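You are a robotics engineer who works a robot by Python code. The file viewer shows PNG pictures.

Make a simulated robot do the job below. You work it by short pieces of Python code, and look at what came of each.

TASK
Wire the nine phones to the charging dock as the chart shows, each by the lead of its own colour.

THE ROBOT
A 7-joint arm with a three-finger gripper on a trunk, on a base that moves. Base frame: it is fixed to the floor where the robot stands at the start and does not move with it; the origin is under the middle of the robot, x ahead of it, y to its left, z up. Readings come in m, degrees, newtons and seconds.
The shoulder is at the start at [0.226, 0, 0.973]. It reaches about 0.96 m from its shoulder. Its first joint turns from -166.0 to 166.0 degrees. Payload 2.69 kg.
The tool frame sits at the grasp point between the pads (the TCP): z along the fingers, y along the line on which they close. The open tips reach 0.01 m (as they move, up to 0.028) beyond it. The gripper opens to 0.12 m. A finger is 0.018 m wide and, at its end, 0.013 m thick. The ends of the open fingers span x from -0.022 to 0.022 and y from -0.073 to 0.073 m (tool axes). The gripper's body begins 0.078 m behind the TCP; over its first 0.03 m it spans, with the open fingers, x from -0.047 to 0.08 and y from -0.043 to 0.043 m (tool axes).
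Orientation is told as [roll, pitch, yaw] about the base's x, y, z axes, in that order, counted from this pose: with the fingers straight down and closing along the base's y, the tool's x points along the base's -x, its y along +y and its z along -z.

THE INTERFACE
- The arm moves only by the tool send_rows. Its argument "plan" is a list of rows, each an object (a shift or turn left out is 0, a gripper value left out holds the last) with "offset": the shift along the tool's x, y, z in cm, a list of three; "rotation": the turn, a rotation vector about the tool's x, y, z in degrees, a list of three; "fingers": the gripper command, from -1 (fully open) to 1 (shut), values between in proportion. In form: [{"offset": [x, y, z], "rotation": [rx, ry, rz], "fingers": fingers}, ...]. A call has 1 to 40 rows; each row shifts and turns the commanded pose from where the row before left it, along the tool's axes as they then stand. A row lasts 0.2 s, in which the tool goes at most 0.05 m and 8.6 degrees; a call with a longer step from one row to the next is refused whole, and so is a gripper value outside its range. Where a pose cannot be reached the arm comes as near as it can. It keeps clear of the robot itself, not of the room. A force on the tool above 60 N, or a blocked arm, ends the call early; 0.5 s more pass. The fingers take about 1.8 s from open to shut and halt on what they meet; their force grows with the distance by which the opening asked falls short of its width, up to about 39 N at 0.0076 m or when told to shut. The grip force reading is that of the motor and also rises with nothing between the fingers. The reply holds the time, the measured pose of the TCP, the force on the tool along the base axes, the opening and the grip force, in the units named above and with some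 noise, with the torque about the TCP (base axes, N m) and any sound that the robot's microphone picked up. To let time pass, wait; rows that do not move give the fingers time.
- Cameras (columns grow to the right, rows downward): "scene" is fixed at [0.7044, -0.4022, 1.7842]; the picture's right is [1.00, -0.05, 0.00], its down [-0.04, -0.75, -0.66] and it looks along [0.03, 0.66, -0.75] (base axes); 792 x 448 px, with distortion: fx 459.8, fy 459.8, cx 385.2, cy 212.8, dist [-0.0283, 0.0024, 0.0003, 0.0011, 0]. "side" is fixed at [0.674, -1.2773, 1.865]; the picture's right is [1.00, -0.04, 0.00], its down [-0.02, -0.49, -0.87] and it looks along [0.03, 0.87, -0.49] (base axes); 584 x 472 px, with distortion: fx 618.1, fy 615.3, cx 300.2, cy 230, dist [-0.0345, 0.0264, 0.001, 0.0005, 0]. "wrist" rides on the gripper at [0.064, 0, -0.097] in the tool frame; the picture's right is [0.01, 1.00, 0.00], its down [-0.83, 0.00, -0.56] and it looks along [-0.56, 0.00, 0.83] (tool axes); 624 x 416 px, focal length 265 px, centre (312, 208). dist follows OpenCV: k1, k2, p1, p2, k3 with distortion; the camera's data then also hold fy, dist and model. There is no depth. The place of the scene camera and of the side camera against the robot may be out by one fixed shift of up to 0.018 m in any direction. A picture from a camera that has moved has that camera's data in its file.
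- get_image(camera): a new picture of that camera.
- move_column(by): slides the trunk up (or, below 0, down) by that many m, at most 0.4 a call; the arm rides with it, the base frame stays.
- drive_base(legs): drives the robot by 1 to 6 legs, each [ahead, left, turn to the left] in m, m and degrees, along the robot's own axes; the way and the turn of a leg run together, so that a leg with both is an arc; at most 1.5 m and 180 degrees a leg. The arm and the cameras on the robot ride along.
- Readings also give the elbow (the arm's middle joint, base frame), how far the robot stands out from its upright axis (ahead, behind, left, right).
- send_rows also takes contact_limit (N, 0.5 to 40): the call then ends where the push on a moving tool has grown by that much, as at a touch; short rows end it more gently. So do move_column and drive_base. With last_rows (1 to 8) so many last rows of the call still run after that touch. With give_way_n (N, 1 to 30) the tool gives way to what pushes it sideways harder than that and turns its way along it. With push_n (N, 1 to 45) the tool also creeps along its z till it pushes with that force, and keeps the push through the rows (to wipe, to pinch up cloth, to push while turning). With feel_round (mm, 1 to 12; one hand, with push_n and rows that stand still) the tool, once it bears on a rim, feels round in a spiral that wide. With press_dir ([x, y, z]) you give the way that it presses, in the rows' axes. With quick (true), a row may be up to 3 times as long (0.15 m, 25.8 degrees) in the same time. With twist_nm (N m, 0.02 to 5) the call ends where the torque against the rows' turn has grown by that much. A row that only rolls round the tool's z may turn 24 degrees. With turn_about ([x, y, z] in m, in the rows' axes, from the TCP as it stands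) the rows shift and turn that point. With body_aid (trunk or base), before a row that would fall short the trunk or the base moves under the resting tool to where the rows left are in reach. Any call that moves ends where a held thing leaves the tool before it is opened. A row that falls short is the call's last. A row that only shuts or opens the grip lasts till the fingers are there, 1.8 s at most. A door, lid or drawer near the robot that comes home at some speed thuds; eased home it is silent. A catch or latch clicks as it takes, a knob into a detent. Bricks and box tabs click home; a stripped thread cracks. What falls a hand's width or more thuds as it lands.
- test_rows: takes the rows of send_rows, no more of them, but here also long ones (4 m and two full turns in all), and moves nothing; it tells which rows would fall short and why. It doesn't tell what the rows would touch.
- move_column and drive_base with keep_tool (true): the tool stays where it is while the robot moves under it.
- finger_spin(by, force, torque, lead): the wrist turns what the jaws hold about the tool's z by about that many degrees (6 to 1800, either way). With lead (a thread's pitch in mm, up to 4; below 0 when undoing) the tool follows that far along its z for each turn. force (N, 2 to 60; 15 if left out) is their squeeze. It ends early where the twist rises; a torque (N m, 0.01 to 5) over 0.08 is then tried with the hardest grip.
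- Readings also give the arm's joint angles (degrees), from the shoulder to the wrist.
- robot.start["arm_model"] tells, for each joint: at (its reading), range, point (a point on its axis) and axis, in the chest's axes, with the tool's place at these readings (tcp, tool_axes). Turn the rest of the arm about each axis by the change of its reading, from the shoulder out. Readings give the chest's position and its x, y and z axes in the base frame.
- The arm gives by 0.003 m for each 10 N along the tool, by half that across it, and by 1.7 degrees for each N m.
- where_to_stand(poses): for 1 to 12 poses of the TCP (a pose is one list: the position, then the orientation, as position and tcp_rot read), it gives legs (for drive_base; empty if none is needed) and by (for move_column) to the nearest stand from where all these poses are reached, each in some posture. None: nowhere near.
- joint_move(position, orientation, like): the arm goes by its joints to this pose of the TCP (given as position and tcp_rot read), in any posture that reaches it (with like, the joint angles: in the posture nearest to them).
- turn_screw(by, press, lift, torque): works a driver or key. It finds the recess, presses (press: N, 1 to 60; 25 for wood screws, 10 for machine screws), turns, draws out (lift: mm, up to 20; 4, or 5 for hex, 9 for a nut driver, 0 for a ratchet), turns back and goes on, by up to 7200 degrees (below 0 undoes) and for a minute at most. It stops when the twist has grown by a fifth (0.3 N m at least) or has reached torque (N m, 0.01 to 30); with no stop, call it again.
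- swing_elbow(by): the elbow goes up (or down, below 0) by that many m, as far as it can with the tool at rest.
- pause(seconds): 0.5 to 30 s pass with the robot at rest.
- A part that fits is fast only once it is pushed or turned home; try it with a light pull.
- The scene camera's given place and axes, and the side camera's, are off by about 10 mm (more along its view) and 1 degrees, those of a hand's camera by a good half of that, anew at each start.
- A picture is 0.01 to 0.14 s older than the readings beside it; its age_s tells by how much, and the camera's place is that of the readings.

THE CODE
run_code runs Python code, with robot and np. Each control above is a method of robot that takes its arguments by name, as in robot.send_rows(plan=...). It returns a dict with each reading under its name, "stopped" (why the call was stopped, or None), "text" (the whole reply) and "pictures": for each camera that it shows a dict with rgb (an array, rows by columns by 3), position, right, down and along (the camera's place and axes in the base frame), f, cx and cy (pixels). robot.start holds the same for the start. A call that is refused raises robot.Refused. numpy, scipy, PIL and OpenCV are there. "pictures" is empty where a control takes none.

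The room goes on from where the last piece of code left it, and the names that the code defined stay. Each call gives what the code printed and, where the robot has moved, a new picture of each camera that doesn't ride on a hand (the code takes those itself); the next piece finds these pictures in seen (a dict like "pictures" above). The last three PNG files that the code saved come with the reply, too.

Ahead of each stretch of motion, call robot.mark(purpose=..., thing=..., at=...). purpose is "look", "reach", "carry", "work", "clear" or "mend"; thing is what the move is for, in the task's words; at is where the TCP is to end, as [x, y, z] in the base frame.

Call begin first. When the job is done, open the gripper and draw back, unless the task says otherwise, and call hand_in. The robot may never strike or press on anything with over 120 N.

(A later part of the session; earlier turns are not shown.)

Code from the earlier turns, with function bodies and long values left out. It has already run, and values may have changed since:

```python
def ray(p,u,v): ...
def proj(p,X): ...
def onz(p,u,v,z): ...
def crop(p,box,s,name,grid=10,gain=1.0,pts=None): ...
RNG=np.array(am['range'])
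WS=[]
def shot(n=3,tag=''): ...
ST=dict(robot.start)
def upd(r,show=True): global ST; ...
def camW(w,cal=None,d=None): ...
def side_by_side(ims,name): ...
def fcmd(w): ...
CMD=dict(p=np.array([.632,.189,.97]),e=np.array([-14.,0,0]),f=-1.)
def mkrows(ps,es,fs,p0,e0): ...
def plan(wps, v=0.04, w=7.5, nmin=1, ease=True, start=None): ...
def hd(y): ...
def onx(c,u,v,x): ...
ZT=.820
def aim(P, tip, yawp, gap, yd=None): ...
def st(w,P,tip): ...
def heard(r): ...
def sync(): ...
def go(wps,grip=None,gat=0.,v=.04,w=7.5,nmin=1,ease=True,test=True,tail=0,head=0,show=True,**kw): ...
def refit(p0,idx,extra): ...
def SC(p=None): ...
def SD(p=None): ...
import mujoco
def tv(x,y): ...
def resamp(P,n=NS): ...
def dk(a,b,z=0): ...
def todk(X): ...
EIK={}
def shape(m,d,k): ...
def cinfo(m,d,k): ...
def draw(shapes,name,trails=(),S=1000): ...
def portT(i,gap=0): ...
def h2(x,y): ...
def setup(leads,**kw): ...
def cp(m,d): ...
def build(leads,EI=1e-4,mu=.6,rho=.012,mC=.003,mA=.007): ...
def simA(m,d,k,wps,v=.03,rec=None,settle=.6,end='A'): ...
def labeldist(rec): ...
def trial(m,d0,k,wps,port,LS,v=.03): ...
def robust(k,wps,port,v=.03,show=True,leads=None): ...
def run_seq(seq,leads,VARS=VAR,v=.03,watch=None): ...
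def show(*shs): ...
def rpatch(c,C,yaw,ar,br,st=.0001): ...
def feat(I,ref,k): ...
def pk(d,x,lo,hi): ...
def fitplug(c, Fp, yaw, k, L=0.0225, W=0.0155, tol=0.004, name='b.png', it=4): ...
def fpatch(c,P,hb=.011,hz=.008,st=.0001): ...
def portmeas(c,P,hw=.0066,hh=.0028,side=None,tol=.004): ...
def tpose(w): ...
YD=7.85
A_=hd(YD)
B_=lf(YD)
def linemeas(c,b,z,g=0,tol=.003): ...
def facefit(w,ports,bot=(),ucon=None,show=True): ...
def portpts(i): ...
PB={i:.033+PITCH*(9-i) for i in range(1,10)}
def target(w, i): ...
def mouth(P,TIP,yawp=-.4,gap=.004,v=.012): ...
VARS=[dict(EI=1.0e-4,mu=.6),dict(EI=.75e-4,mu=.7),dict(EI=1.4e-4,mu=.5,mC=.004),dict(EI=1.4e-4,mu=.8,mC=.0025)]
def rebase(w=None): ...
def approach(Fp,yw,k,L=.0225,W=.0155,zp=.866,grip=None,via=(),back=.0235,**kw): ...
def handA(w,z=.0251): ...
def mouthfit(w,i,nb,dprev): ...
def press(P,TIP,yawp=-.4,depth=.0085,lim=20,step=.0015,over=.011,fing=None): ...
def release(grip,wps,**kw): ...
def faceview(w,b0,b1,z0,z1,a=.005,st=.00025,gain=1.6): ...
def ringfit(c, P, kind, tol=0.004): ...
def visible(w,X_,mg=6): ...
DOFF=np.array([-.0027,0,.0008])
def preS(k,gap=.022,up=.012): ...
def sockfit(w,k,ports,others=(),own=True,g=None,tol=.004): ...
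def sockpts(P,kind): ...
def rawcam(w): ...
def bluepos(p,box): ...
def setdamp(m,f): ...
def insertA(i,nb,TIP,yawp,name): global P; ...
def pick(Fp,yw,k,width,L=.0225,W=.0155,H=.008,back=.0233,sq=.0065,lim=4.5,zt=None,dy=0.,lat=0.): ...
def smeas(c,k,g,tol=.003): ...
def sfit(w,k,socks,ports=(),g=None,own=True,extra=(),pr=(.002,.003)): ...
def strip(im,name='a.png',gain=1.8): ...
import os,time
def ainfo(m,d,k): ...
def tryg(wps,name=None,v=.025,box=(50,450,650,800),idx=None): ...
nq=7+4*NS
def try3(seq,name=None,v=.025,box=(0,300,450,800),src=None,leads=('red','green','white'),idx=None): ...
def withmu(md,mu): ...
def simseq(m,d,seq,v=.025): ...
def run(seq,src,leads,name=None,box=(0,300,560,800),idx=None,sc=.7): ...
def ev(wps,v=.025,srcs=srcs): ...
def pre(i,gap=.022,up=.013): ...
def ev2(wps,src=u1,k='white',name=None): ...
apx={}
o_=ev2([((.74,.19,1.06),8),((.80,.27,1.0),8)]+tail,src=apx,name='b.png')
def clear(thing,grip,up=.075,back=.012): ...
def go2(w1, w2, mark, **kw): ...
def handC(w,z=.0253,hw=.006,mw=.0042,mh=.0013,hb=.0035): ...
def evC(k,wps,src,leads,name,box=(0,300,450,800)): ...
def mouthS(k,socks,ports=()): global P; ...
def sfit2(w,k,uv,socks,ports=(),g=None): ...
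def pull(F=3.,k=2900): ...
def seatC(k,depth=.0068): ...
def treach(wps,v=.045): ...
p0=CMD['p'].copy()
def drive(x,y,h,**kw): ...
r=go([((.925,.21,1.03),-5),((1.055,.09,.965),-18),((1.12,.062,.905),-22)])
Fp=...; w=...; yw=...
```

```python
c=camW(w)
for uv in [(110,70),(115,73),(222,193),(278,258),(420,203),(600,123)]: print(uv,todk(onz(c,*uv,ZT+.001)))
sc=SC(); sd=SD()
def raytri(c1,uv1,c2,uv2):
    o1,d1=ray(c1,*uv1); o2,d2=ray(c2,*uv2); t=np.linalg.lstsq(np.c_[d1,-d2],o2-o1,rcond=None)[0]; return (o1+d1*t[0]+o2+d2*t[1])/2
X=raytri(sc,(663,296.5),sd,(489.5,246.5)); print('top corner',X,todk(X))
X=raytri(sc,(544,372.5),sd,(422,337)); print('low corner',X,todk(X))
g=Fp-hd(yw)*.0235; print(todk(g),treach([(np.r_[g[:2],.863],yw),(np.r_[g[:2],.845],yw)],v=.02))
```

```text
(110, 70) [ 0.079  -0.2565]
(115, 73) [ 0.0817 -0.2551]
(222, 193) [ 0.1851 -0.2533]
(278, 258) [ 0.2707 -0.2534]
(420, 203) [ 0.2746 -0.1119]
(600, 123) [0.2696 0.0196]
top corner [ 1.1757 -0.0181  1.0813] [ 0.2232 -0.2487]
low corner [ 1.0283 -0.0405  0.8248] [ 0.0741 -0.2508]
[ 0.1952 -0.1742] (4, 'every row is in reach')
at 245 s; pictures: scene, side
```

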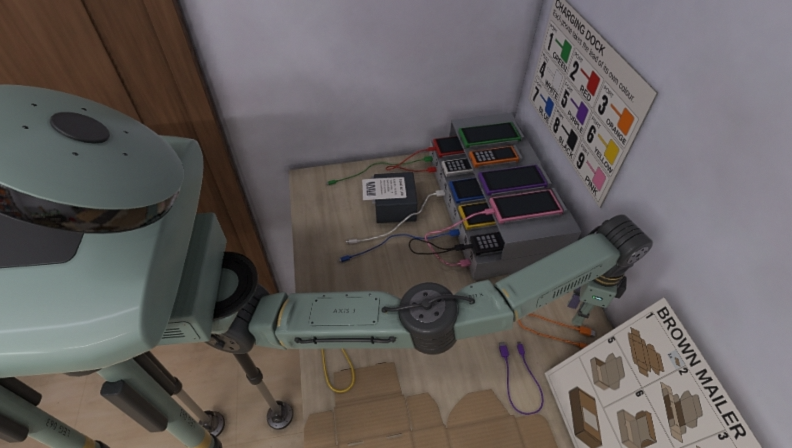

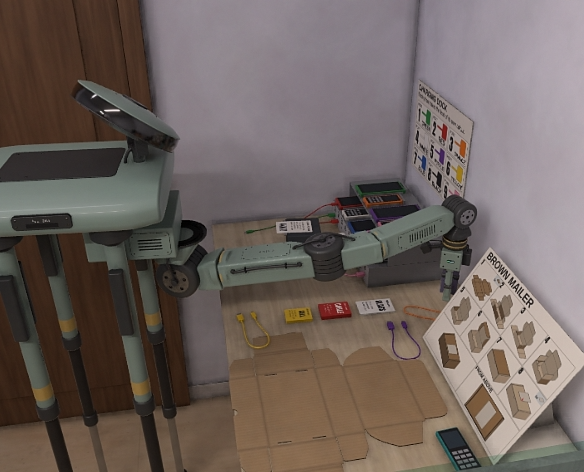

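```python
Fp,yw=approach(Fp,yw,'orange',zp=.863,back=.0238,v=.02)
w=pick(Fp,yw,'orange',.0155,back=.0236)
crop(w,(250,120,370,250),6,'a.png',gain=1.6); TIP=handA(w,z=.0245+w['lift'])
```

```text
t 246.2 p [1.1371, 0.0568, 0.8627] rot [-0.1, -0.1, -22.1] F [-0.4, -0.1, -0.1] grip 0.0258 0.1 q [11.9, 95.8, -88.8, 24.1, -88.7, 95.8, -142.3] el [0.785, -0.0062, 1.0596]  
front [1.1595 0.0439 0.828 ] yaw -22.0 W 0.0165 L 0.0256 scatter 0.00036
t 248.7 p [1.1387, 0.0548, 0.8494] rot [0.0, 0.1, -22.0] F [0.0, 0.4, 0.2] grip 0.0258 0.1 q [12.9, 94.8, -89.0, 25.8, -88.9, 94.7, -141.5] el [0.7824, -0.0127, 1.0548] STOP stopped in row 9: the force on the tool changed by as much as was asked; the commanded pose now lies on the row's line, as far along as the tool got
front [1.1579 0.045  0.8272] yaw -21.3 W 0.0163 L 0.0271 scatter 0.00033
front in hand [-0.0234 -0.001   0.0204] yaw 0.7
t 249.8 p [1.1386, 0.0548, 0.8493] rot [0.0, 0.1, -22.0] F [1.3, 0.1, 0.2] grip 0.0161 29.8 q [12.9, 94.8, -89.0, 25.9, -88.8, 94.7, -141.5] el [0.7824, -0.0127, 1.0548]  
front v 211.5 x -0.0238 metal y -0.0002
at 250 s; pictures: scene, side, b.png, a.png
```

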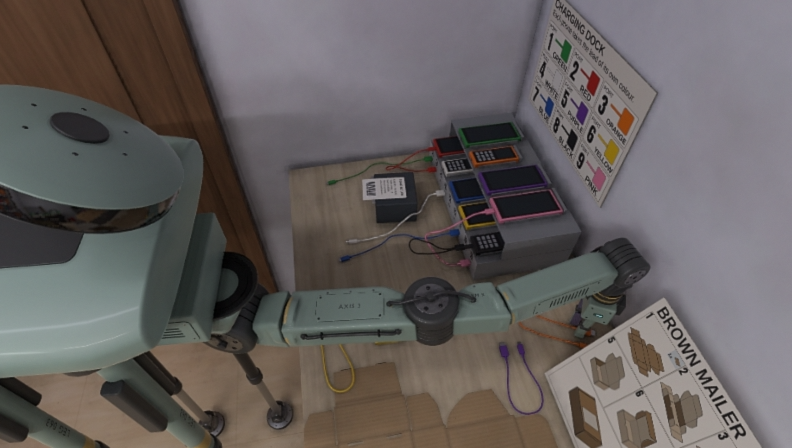

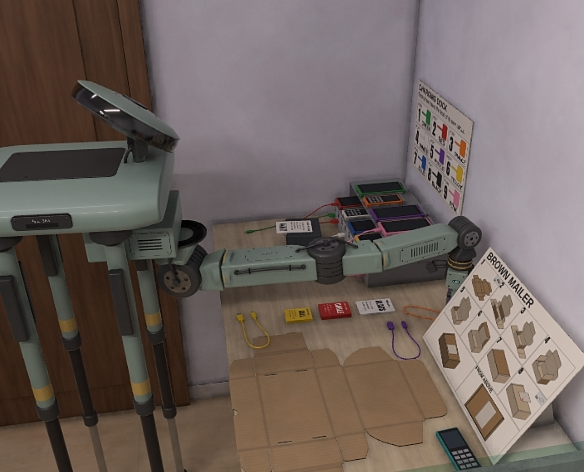

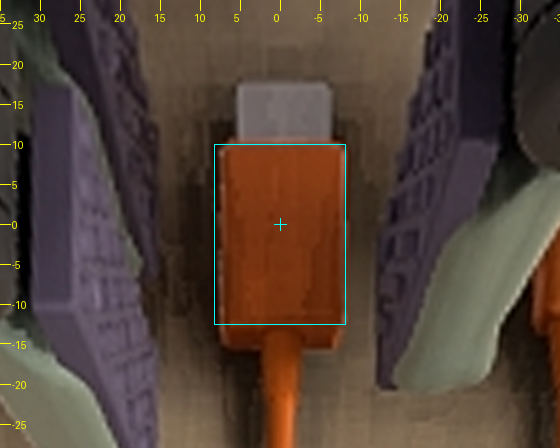

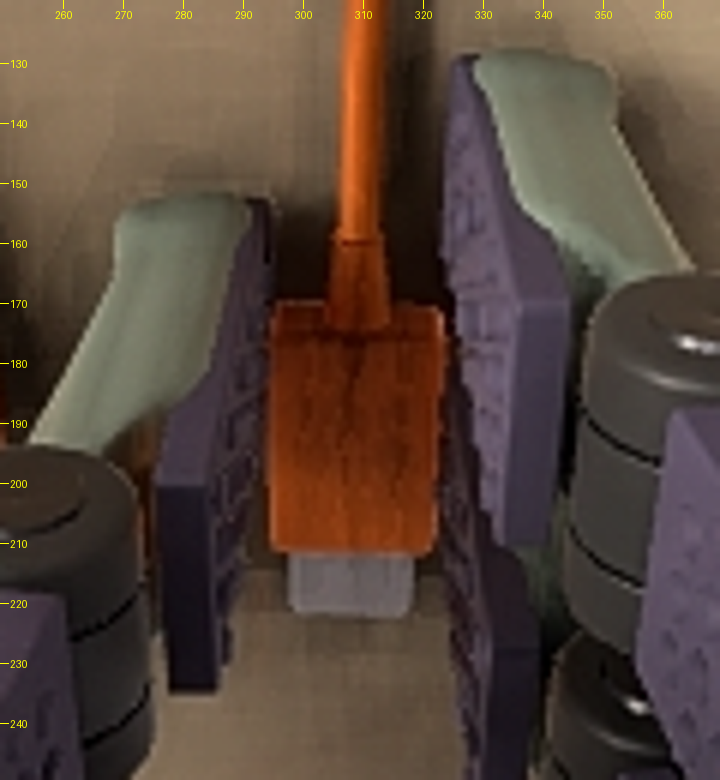

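```python
TIPo=[-.033,-.0003,.0245]; yawp=-.5
rebase()
for z in (1.10,1.13,1.16,1.2):
  for pit in (0,-15):
    print(z,pit,treach([((1.125,.06,.89),-21),((1.06,.10,1.0),(-15,pit*.6,0)),((.98,.14,z),(-5,pit,0)),((.8,.16,z),(5,pit,0)),((.68,.19,z),(8,pit,0))])[1][:110])
wo={}
t0=time.time()
for i in (0,1,2):
    m,d=setup(['white','orange'],**VARS[i]); setdamp(m,.02); m2,d2=o_[1]
    # white: copy the state that matched
    ms,ds=ev2([((.745,.25,1.03),8),((.802,.33,.96),8),((.835,.375,.908),8),((.84,.42,.892),8),pre(4,.014),(portT(4),YD)],src={1:apx[1]})[1] if i==0 else (ms,ds)
    d.qpos[:nq]=ds.qpos[nq:2*nq]; mid=ms.body('mwhite').mocapid[0]; d.mocap_pos[0]=ds.mocap_pos[mid]; d.mocap_quat[0]=ds.mocap_quat[mid]; d.eq_active[0]=1; d.qvel[:]=0; mujoco.mj_step(m,d,300); wo[i]=(m,d); print(cinfo(m,d,'white'),ainfo(m,d,'orange'))
print(time.time()-t0)
```

```text
1.1 0 every row is in reach
1.1 -15 every row is in reach
1.13 0 every row is in reach
1.13 -15 every row is in reach
1.16 0 every row is in reach
1.16 -15 every row is in reach
1.2 0 would fall short: row 8, 9 (row 8: joint 2, 6 at its end (1 is at the shoulder); short by 0.011 m and 0.0 degr
1.2 -15 would fall short: row 16 (row 16: joint 2, 6 at its end (1 is at the shoulder); short by 0.011 m and 0.0 degre
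    1 C [0.642 0.351 0.825] -170 L 0.031 green (array([0.482, 0.498, 0.824]), 97, np.float64(1.0)) [0.634 0.309 0.823]
(array([0.662, 0.369, 0.825]), array([-0.233,  0.205]), 'hd', -168, 'up', np.float64(-0.01)) (array([1.147, 0.048, 0.824]), -22, np.float64(1.0))
(array([0.642, 0.351, 0.825]), array([-0.255,  0.19 ]), 'hd', -170, 'up', np.float64(-0.95)) (array([1.147, 0.048, 0.824]), -22, np.float64(1.0))
(array([0.675, 0.376, 0.826]), array([-0.219,  0.21 ]), 'hd', -170, 'up', np.float64(0.11)) (array([1.147, 0.048, 0.824]), -22, np.float64(1.0))
4.597563028335571
at 250 s; pictures: scene, side
```

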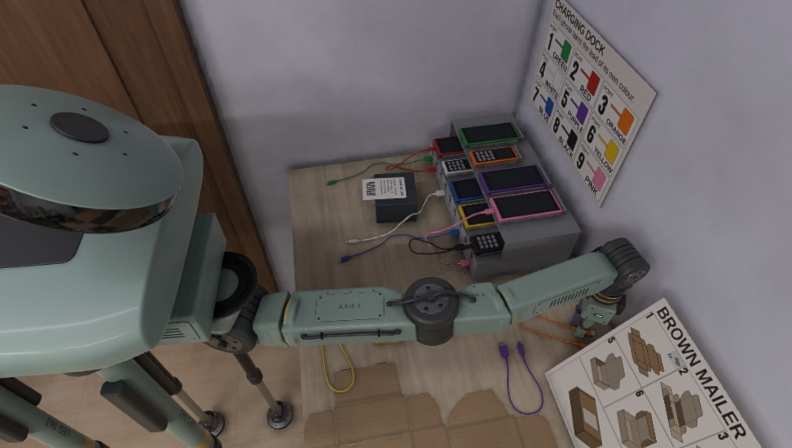

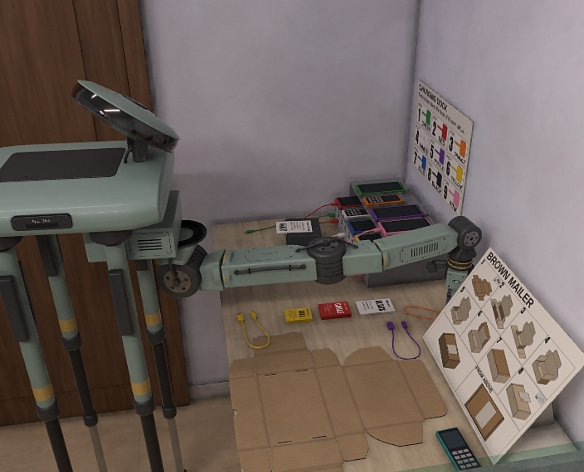

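```python
WO=('white','orange')
wo2={}
for i,(ei,mu,mC) in enumerate([(.7,.7,.003),(1.,.6,.003),(1.35,.6,.004),(1.,.8,.0025)]):
    EIK['orange']=ei*1.0e-4/7.5e-5
    m,d=setup(['white','orange'],EI=7.5e-5,mu=mu,mC=mC); setdamp(m,.02); m1_,d1_=wo[1]
    d.qpos[:nq]=d1_.qpos[:nq]; d.mocap_pos[0]=d1_.mocap_pos[0]; d.mocap_quat[0]=d1_.mocap_quat[0]; d.eq_active[0]=1; d.qvel[:]=0; mujoco.mj_step(m,d,200); wo2[i]=(m,d)
def evA(k,wps,src,leads,name,v=.025,box=(0,150,650,800),sc=.6):
    ims=[];out={}
    for i,(m,d) in src.items():
        d=cp(m,d); rec=[]; simA(m,d,k,wps,v=v,rec=rec,settle=.4); out[i]=(m,d)
        print(i,'label',labeldist(rec),' '.join('%s C%s h%d u%.1f'%(j[:2],*[cinfo(m,d,j)[n] for n in(0,3,5)]) for j in leads))
        ims.append(draw([(j,shape(m,d,j)) for j in leads],None,trails=[np.array([s[-1] for s in rec])]).crop(box))
    if name: side_by_side([x.resize((int(x.width*sc),int(x.height*sc))) for x in ims],name)
    return out
head_=[((1.13,.058,.885),-21),((1.07,.10,1.0),-14),((1.0,.14,1.12),-5),((.9,.16,1.16),3)]
t3=[((.835,.38,.93),8),((.838,.45,.915),8),pre(3,.012),(portT(3),YD)]
t0=time.time()
r3=evA('orange',head_+[((.75,.19,1.16),8),((.72,.22,1.11),8),((.78,.30,1.0),8)]+t3,wo2,WO,'a.png')
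t1=[((.77,.535,.965),8),pre(3,.012),(portT(3),YD)]
r1=evA('orange',head_+[((.72,.22,1.16),8),((.62,.36,1.16),8),((.60,.50,1.13),8),((.66,.545,1.06),8)]+t1,wo2,WO,'b.png'); print(time.time()-t0)
```

```text
0 label 0.035 wh C[0.645 0.352 0.825] h-170 u-0.9 or C[0.782 0.238 0.825] h-107 u0.0
1 label 0.032 wh C[0.647 0.356 0.826] h-170 u-0.7 or C[0.801 0.251 0.824] h-101 u-0.0
2 label 0.031 wh C[0.644 0.35  0.824] h-166 u-1.0 or C[0.902 0.268 0.824] h-68 u1.0
3 label 0.003 wh C[0.645 0.353 0.825] h-169 u-0.9 or C[0.751 0.308 0.828] h-117 u-0.3
0 label 0.033 wh C[0.645 0.352 0.825] h-170 u-0.9 or C[0.579 0.513 0.824] h-176 u1.0
1 label 0.035 wh C[0.645 0.352 0.825] h-170 u-0.9 or C[0.594 0.489 0.824] h-163 u1.0
2 label 0.037 wh C[0.644 0.351 0.824] h-170 u-1.0 or C[0.594 0.507 0.824] h-167 u1.0
3 label 0.035 wh C[0.645 0.353 0.825] h-170 u-0.9 or C[0.589 0.508 0.824] h-169 u1.0
31.48345947265625
at 250 s; pictures: a.png, b.png
```

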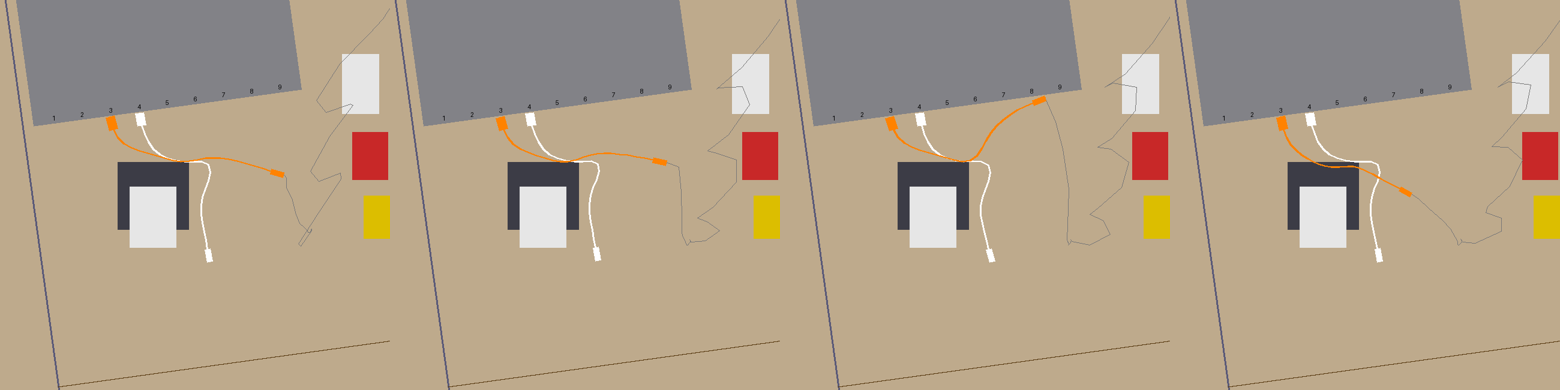

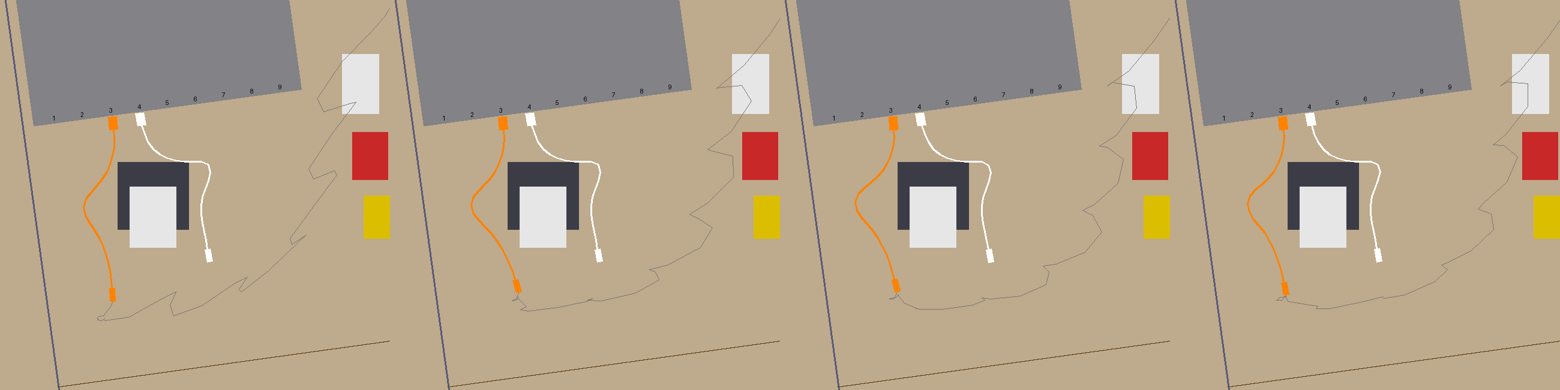

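```python
wo_=[((1.128,.06,.885),-21),((1.08,.095,1.0),-15),((1.015,.135,1.125),-7),((.93,.155,1.172),0),((.80,.17,1.175),6),((.69,.24,1.17),8),((.62,.36,1.165),8),((.602,.495,1.135),8)]
rr=evA('orange',wo_+[((.66,.54,1.06),8)]+t1,wo2,WO,'c.png')
print(len(plan(wo_,.024)[0]),treach(wo_,.03))
```

```text
0 label 0.036 wh C[0.645 0.352 0.825] h-170 u-0.9 or C[0.579 0.513 0.824] h-176 u1.0
1 label 0.036 wh C[0.645 0.352 0.825] h-170 u-0.9 or C[0.593 0.503 0.824] h-166 u1.0
2 label 0.04 wh C[0.644 0.351 0.824] h-170 u-1.0 or C[0.594 0.528 0.824] h-172 u1.0
3 label 0.039 wh C[0.645 0.353 0.825] h-170 u-0.9 or C[0.588 0.531 0.824] h-176 u1.0
43 (33, 'would fall short: row 14 (row 14: joint 2, 6 at its end (1 is at the shoulder); short by 0.022 m and 1.0 degrees; another posture of the arm reaches the last pose; with body_aid the robot looks for a place from which the rows are in reach)')
at 250 s; pictures: scene, side, c.png
```

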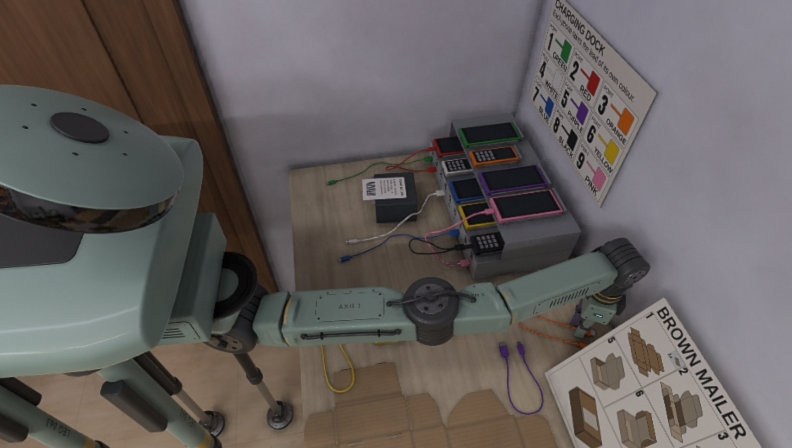

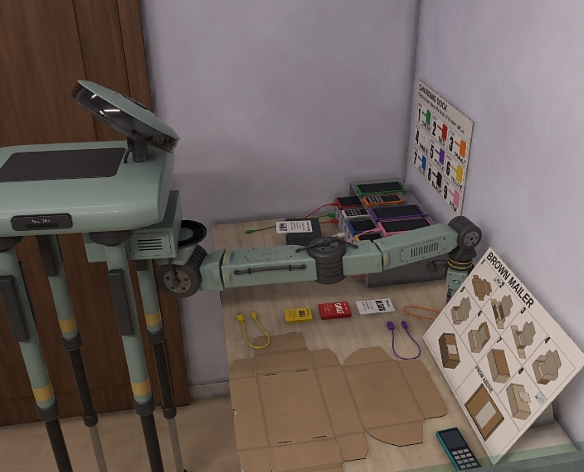

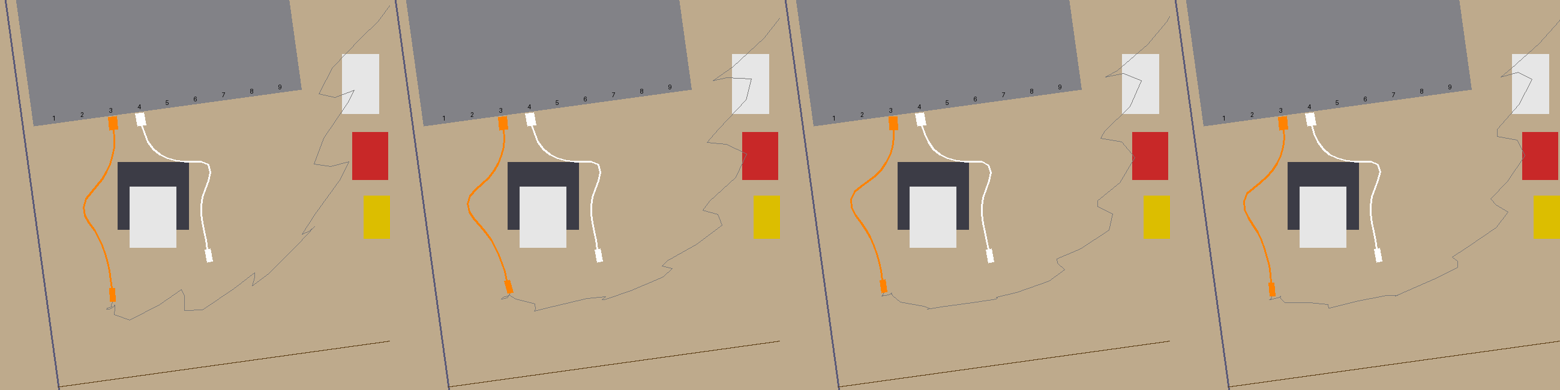

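```python
wo_=[((1.128,.06,.885),-21),((1.08,.095,1.0),(-15,-6,0)),((1.015,.135,1.12),(-7,-11,0)),((.93,.155,1.165),(0,-9,0)),((.80,.17,1.17),(6,-3,0)),((.69,.24,1.165),8),((.622,.355,1.16),8),((.604,.48,1.13),8)]
robot.mark(purpose='carry',thing='orange lead big plug to port 3',at=[float(x) for x in pre(3,.012)[0]])
print(len(plan(wo_,.026)[0]))
r=go(wo_,v=.026)
if r:
    w=shot(3,'apex'); crop(w,(0,0,624,330),2,'a.png',grid=50,gain=1.5)
    crop(SD(),(190,130,420,320),5,'c.png',gain=1.3,grid=20)
```

```text
39
t 258.0 p [0.6038, 0.4793, 1.1294] rot [0.2, 0.0, 8.0] F [-1.1, 0.9, -0.5] grip 0.0161 30.1 q [-18.8, 122.6, -74.2, 77.4, -59.8, 109.8, -78.4] el [0.6869, 0.1555, 1.2233]
at 260 s; pictures: scene, side, a.png, c.png
```

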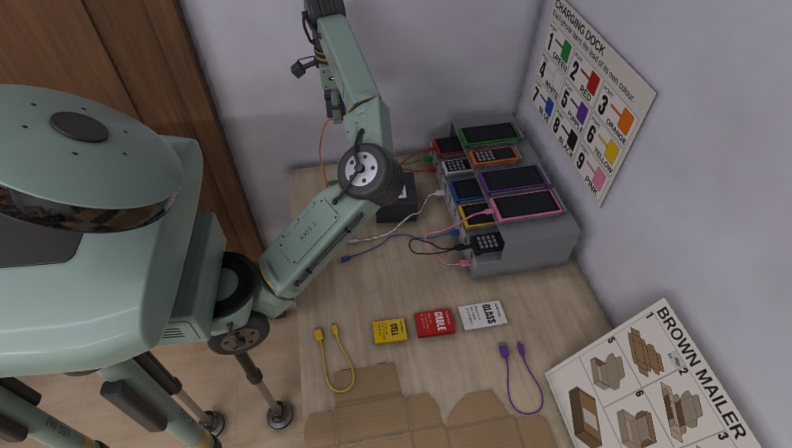

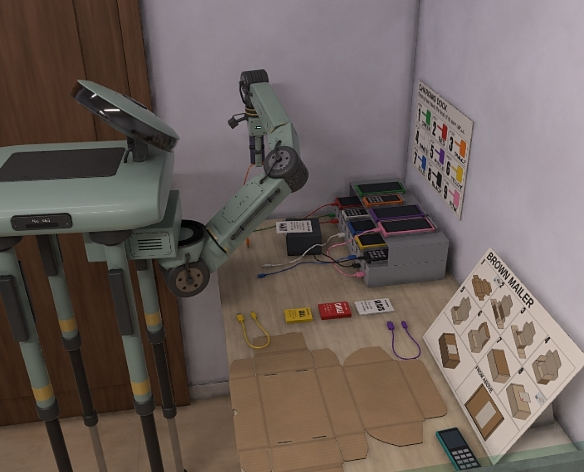

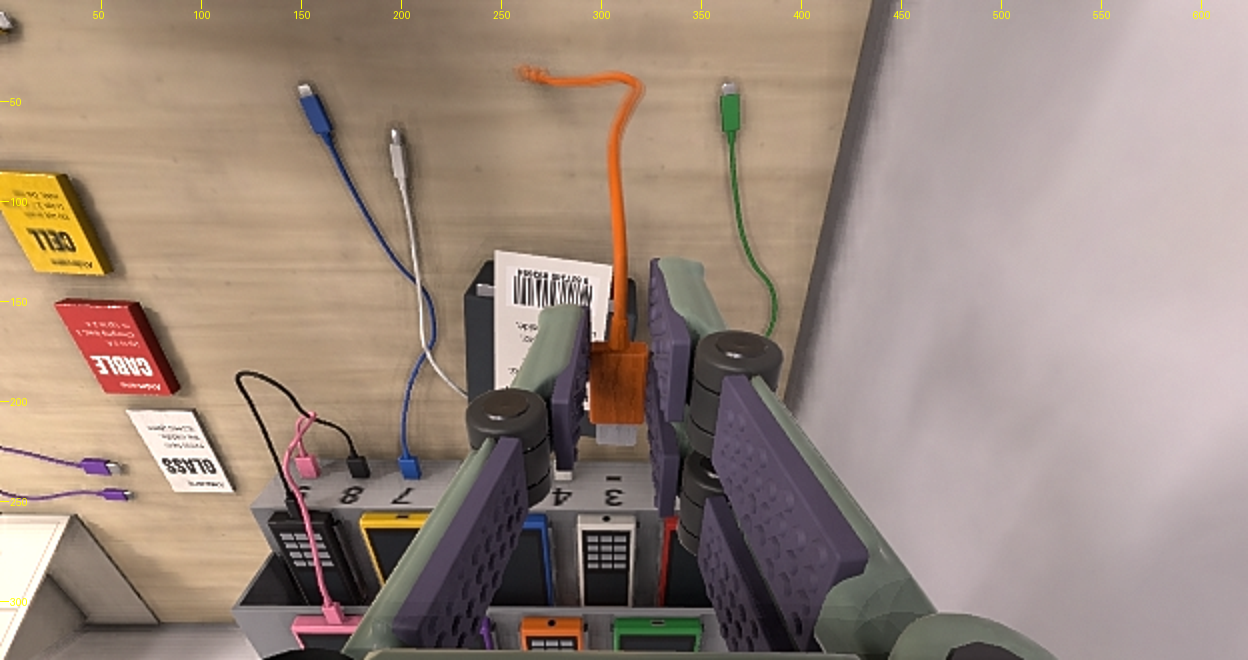

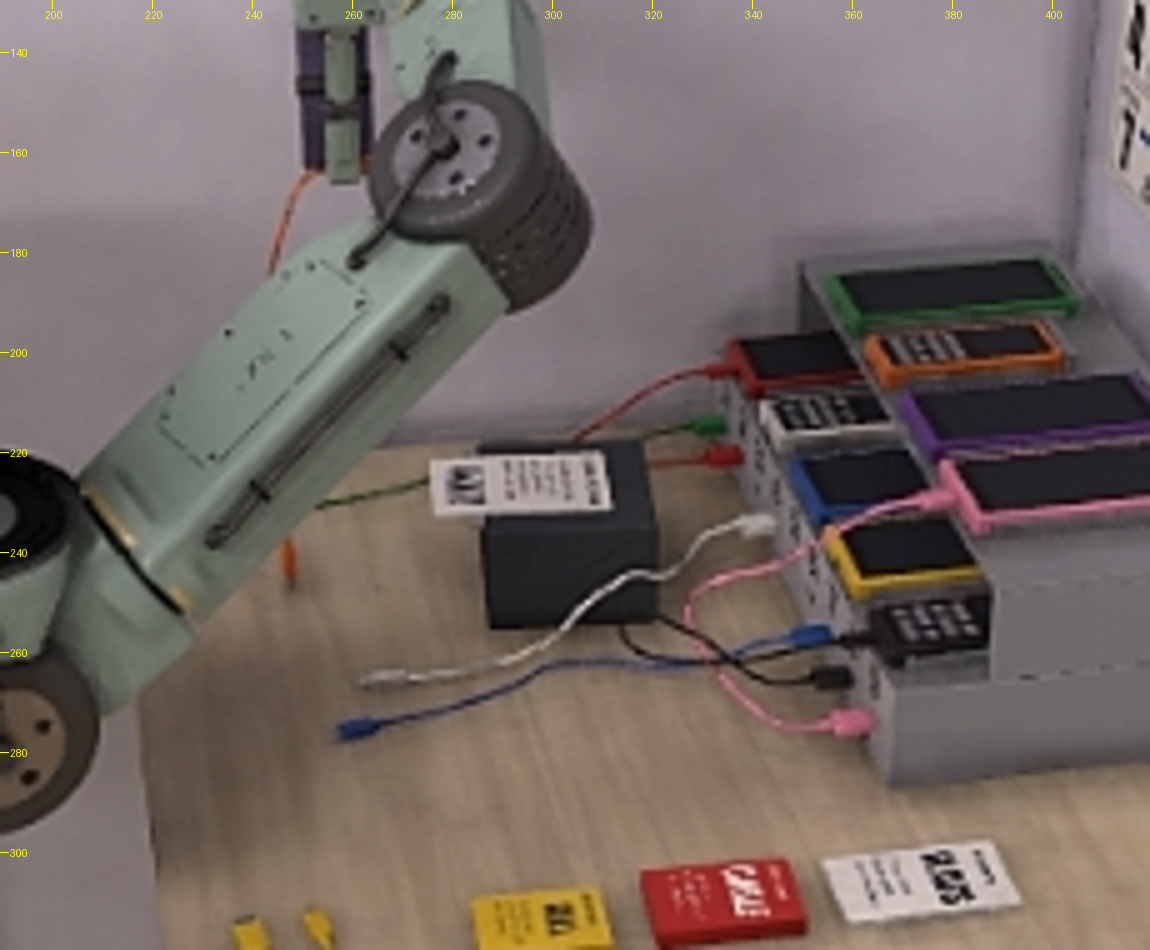

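```python
r=go([((.615,.51,1.118),8),((.665,.543,1.06),8),((.77,.538,.975),8),((.826,.515,.935),8),pre(3,.012)],v=.024)
w=shot(4,'pre3'); crop(w,(0,0,624,330),2,'a.png',grid=50,gain=1.5,pts=[proj(camW(w),dk(0,PB[i],.0267)+DOFF) for i in (3,5,6)])
crop(SD(),(190,130,420,320),5,'c.png',gain=1.3,grid=20); handA(w,.0245)
```

```text
t 264.1 p [0.8316, 0.5074, 0.886] rot [0.2, -0.1, 8.0] F [-0.2, -0.2, 0.5] grip 0.0161 29.8 q [-14.7, 101.0, -91.1, 64.0, -79.7, 93.5, -105.7] el [0.7492, 0.1549, 1.0915]  
front v 211.5 x -0.0238 metal y 0.0006
at 264 s; pictures: scene, side, a.png, c.png
```

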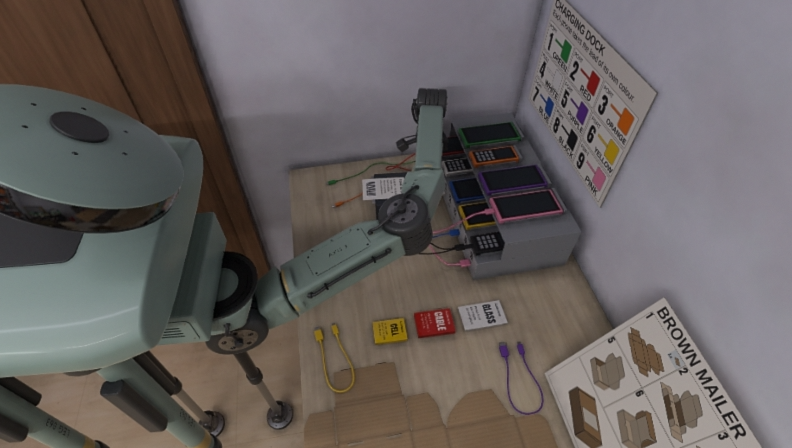

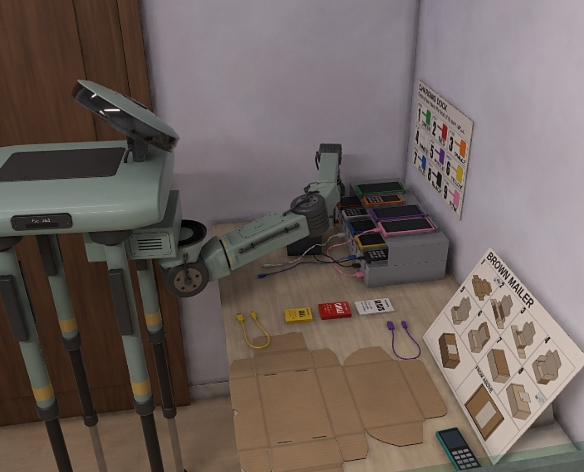

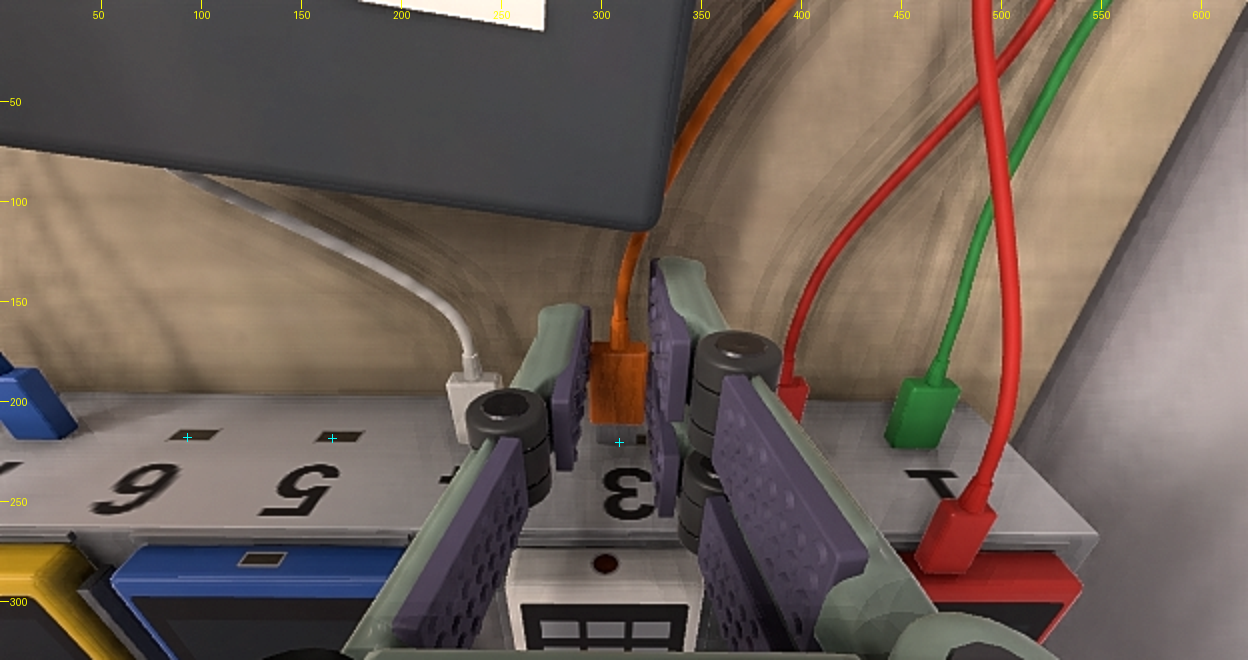

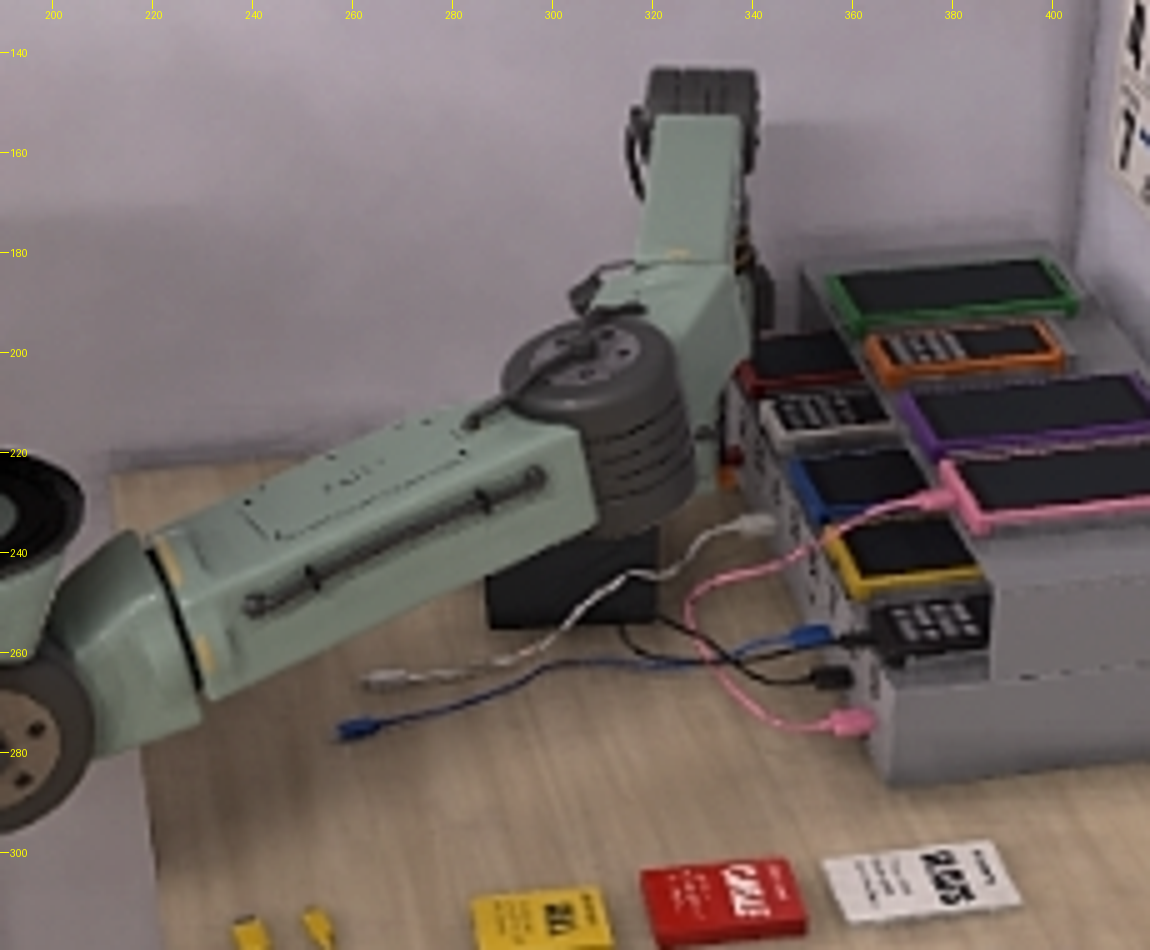

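```python
def pfit(w,i,ports,socks,g,extra=()):
    sfit(w,'white',socks,ports,g=g,own=False,extra=extra); return target(w,i)
TIP=[-.033,-.0003,.0245]; yawp=-.5
P=pfit(w,3,[5,6],['blue','white'],DOFF+B_*.002); print(st(w,P,TIP))
w=mouth(P,TIP,yawp); Pa=P.copy()
P=pfit(w,3,[5,6],['blue','white'],Pa-dk(0,PB[3],.0267)); print(P-Pa,st(w,P,TIP))
crop(w,(278,160,340,255),8,'a.png',gain=2.2,pts=[proj(camW(w),x) for x in portpts(3)])
```

```text
blue [130.8 279. ] (np.float64(0.0093), np.float64(0.0032))
white [302.5 281.6] 39.424164
d [ 0.0042 -0.0024 -0.0008 -0.0002  0.0007 -0.0008] res [ 0.6 -0.3 -0.5 -0.   0.4  0.2 -0.3  0.1] sock [0.0043 0.3125] 0.07540000000000002
(array([-9.95, -3.55, 13.86]), array([ 8.07, -0.13,  0.24]))
t 264.9 p [0.8381, 0.5105, 0.8734] rot [-0.2, -0.1, 8.0] F [0.5, 0.3, -0.2] grip 0.0161 29.7 q [-16.0, 99.8, -92.0, 61.5, -80.5, 93.1, -107.0] el [0.7506, 0.1631, 1.0827]  
tip-port (array([-1.42, -0.41,  0.58]), array([ 8.03, -0.02, -0.24]))
blue [106.  287.1] (np.float64(0.0089), np.float64(-0.0008))
white [294.7 294.7] 39.722927
d [ 0.0012 -0.0031  0.0002  0.0027  0.0013  0.0069] res [ 2.7 -0.9  1.7 -2.1 -3.2  6.7 -0.8 -2.4] sock [0.0043 0.3125] 0.07540000000000002
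[ 0.0031  0.0003 -0.0011] (array([-4.49, -0.32,  1.63]), array([ 8.03, -0.02, -0.24]))
at 265 s; pictures: scene, side, a.png
```

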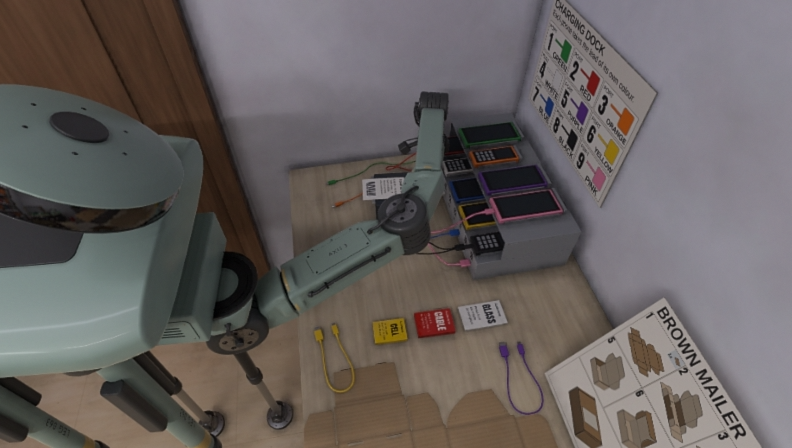

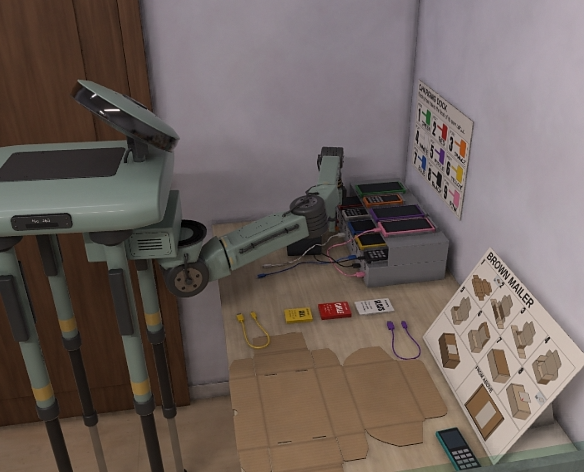

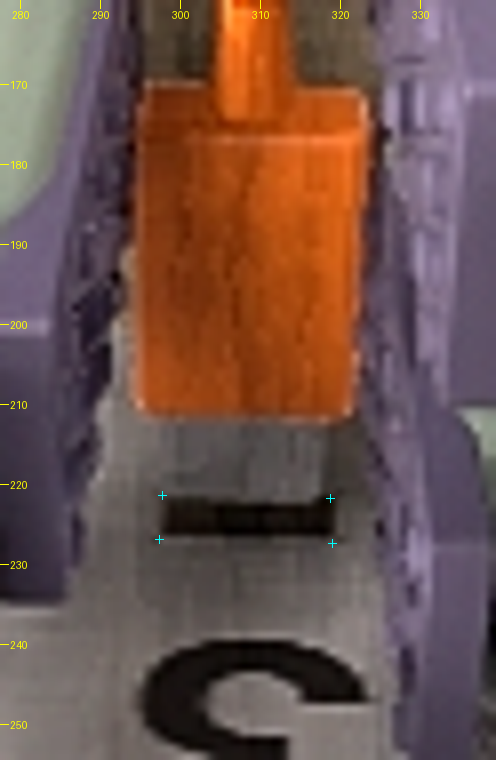

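```python
P=pfit(w,3,[5,6],['blue','white'],-w['d'][:3]); print(P-Pa,st(w,P,TIP))
d0=w['d'].copy(); P2=mouthfit(w,3,[5,6],d0); print(P2-Pa,st(w,P2,TIP))
```

```text
blue [103.1 290.8] (np.float64(0.0094), np.float64(0.0035))
white [294.7 294.6] 38.134632
d [ 0.0024 -0.0028 -0.0011 -0.0002  0.0005 -0.0009] res [ 0.6 -0.  -0.6 -0.   0.4 -0.1 -0.3  0.1] sock [0.0043 0.3125] 0.07540000000000002
[0.0018 0.0004 0.0002] (array([-3.21, -0.59,  0.38]), array([ 8.03, -0.02, -0.24]))
mouth d [ 0.0022 -0.0026 -0.001  -0.0009 -0.0001 -0.0009] res [ 0.7  0.1 -0.4 -0.1]
slot 297.7 319.3 top 226.5 pred [308.4312 226.9272]
[0.0019 0.0003 0.0001] (array([-3.36, -0.42,  0.48]), array([ 8.03, -0.02, -0.24]))
at 265 s; pictures: none, as the robot has not moved
```

```python
P=(P+P2)/2
def seatA(i,k):
    robot.mark(purpose='work',thing='press %s plug into port %d'%(k,i),at=[float(x) for x in portT(i)])
    im=[WS[-1]]; r=press(P,TIP,yawp); im.append(WS[-1])
    if heard(r): pull(); print(st(WS[-1],P,TIP)); im.append(WS[-1])
    strip(im,gain=2.); return r
r=seatA(3,'orange')
```

```text
t 268.6 p [0.8501, 0.5126, 0.8736] rot [0.2, 0.8, 9.0] F [-3.3, -2.2, 2.0] grip 0.0163 29.5 q [-17.2, 99.4, -91.9, 57.3, -80.2, 93.6, -110.9] el [0.7461, 0.1674, 1.0786] STOP stopped in row 16: the force on the tool changed by as much as was asked; the commanded pose now lies on the row's line, as far along as the tool got
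['heard: snap'] [-0.02, 0.07, 0.03]
tip-port (array([ 7.98,  0.62, -0.85]), array([8.88, 0.85, 0.24]))
t 269.8 p [0.849, 0.5133, 0.8724] rot [0.0, -0.4, 8.4] F [3.7, 2.1, -0.5] grip 0.0163 29.6 q [-16.8, 99.7, -92.2, 58.9, -81.0, 93.0, -109.3] el [0.7456, 0.1698, 1.0815]  
pull 4.9
(array([ 7.62,  0.15, -0.38]), array([ 8.32, -0.43, -0.03]))
at 270 s; pictures: scene, side, a.png
```

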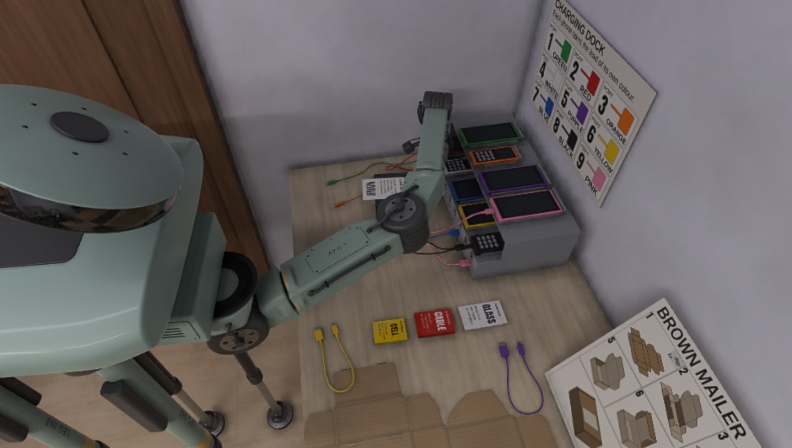

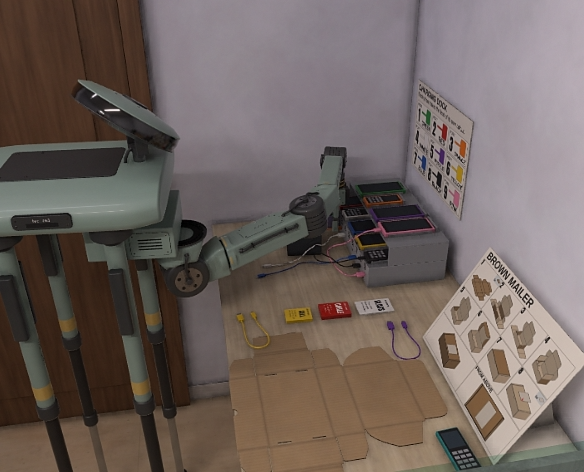

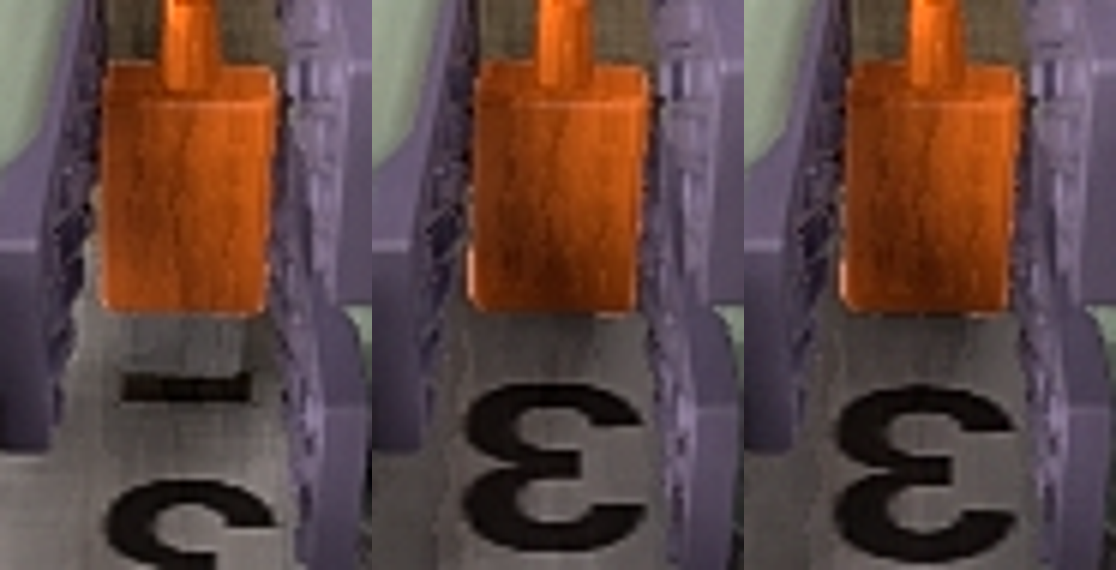

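```python
p0=CMD['p'].copy()
r=go2([(p0+[0,0,.02]-A_*.001,None),(p0+[0,0,.085]-A_*.012,None)],[((.77,.45,.995),-40),((.68,.365,.985),-115),((.64,.332,.95),-160),((.635,.33,.915),-172)],dict(purpose='reach',thing='white lead small plug',at=[.636,.33,.848]),grip=fcmd(.0225))
w=shot(4,'h'); crop(w,(0,0,624,330),2,'a.png',grid=50,gain=1.5)
BL,BW=.021,.009
Fp,yw=fitplug(camW(w),[.613,.327,ZT+.008],-172,'white',L=BL,W=BW,tol=.004)
```

```text
t 277.0 p [0.6339, 0.3293, 0.9134] rot [-0.1, 0.4, -171.8] F [0.9, -0.4, 0.1] grip 0.022 0.1 q [12.6, 109.7, -79.3, 123.9, -68.1, 87.6, 107.8] el [0.7596, -0.0073, 1.1532]  
front [0.615  0.3261 0.828 ] yaw -175.7 W 0.0080 L 0.0229 scatter 0.00006
at 277 s; pictures: scene, side, a.png, b.png
```

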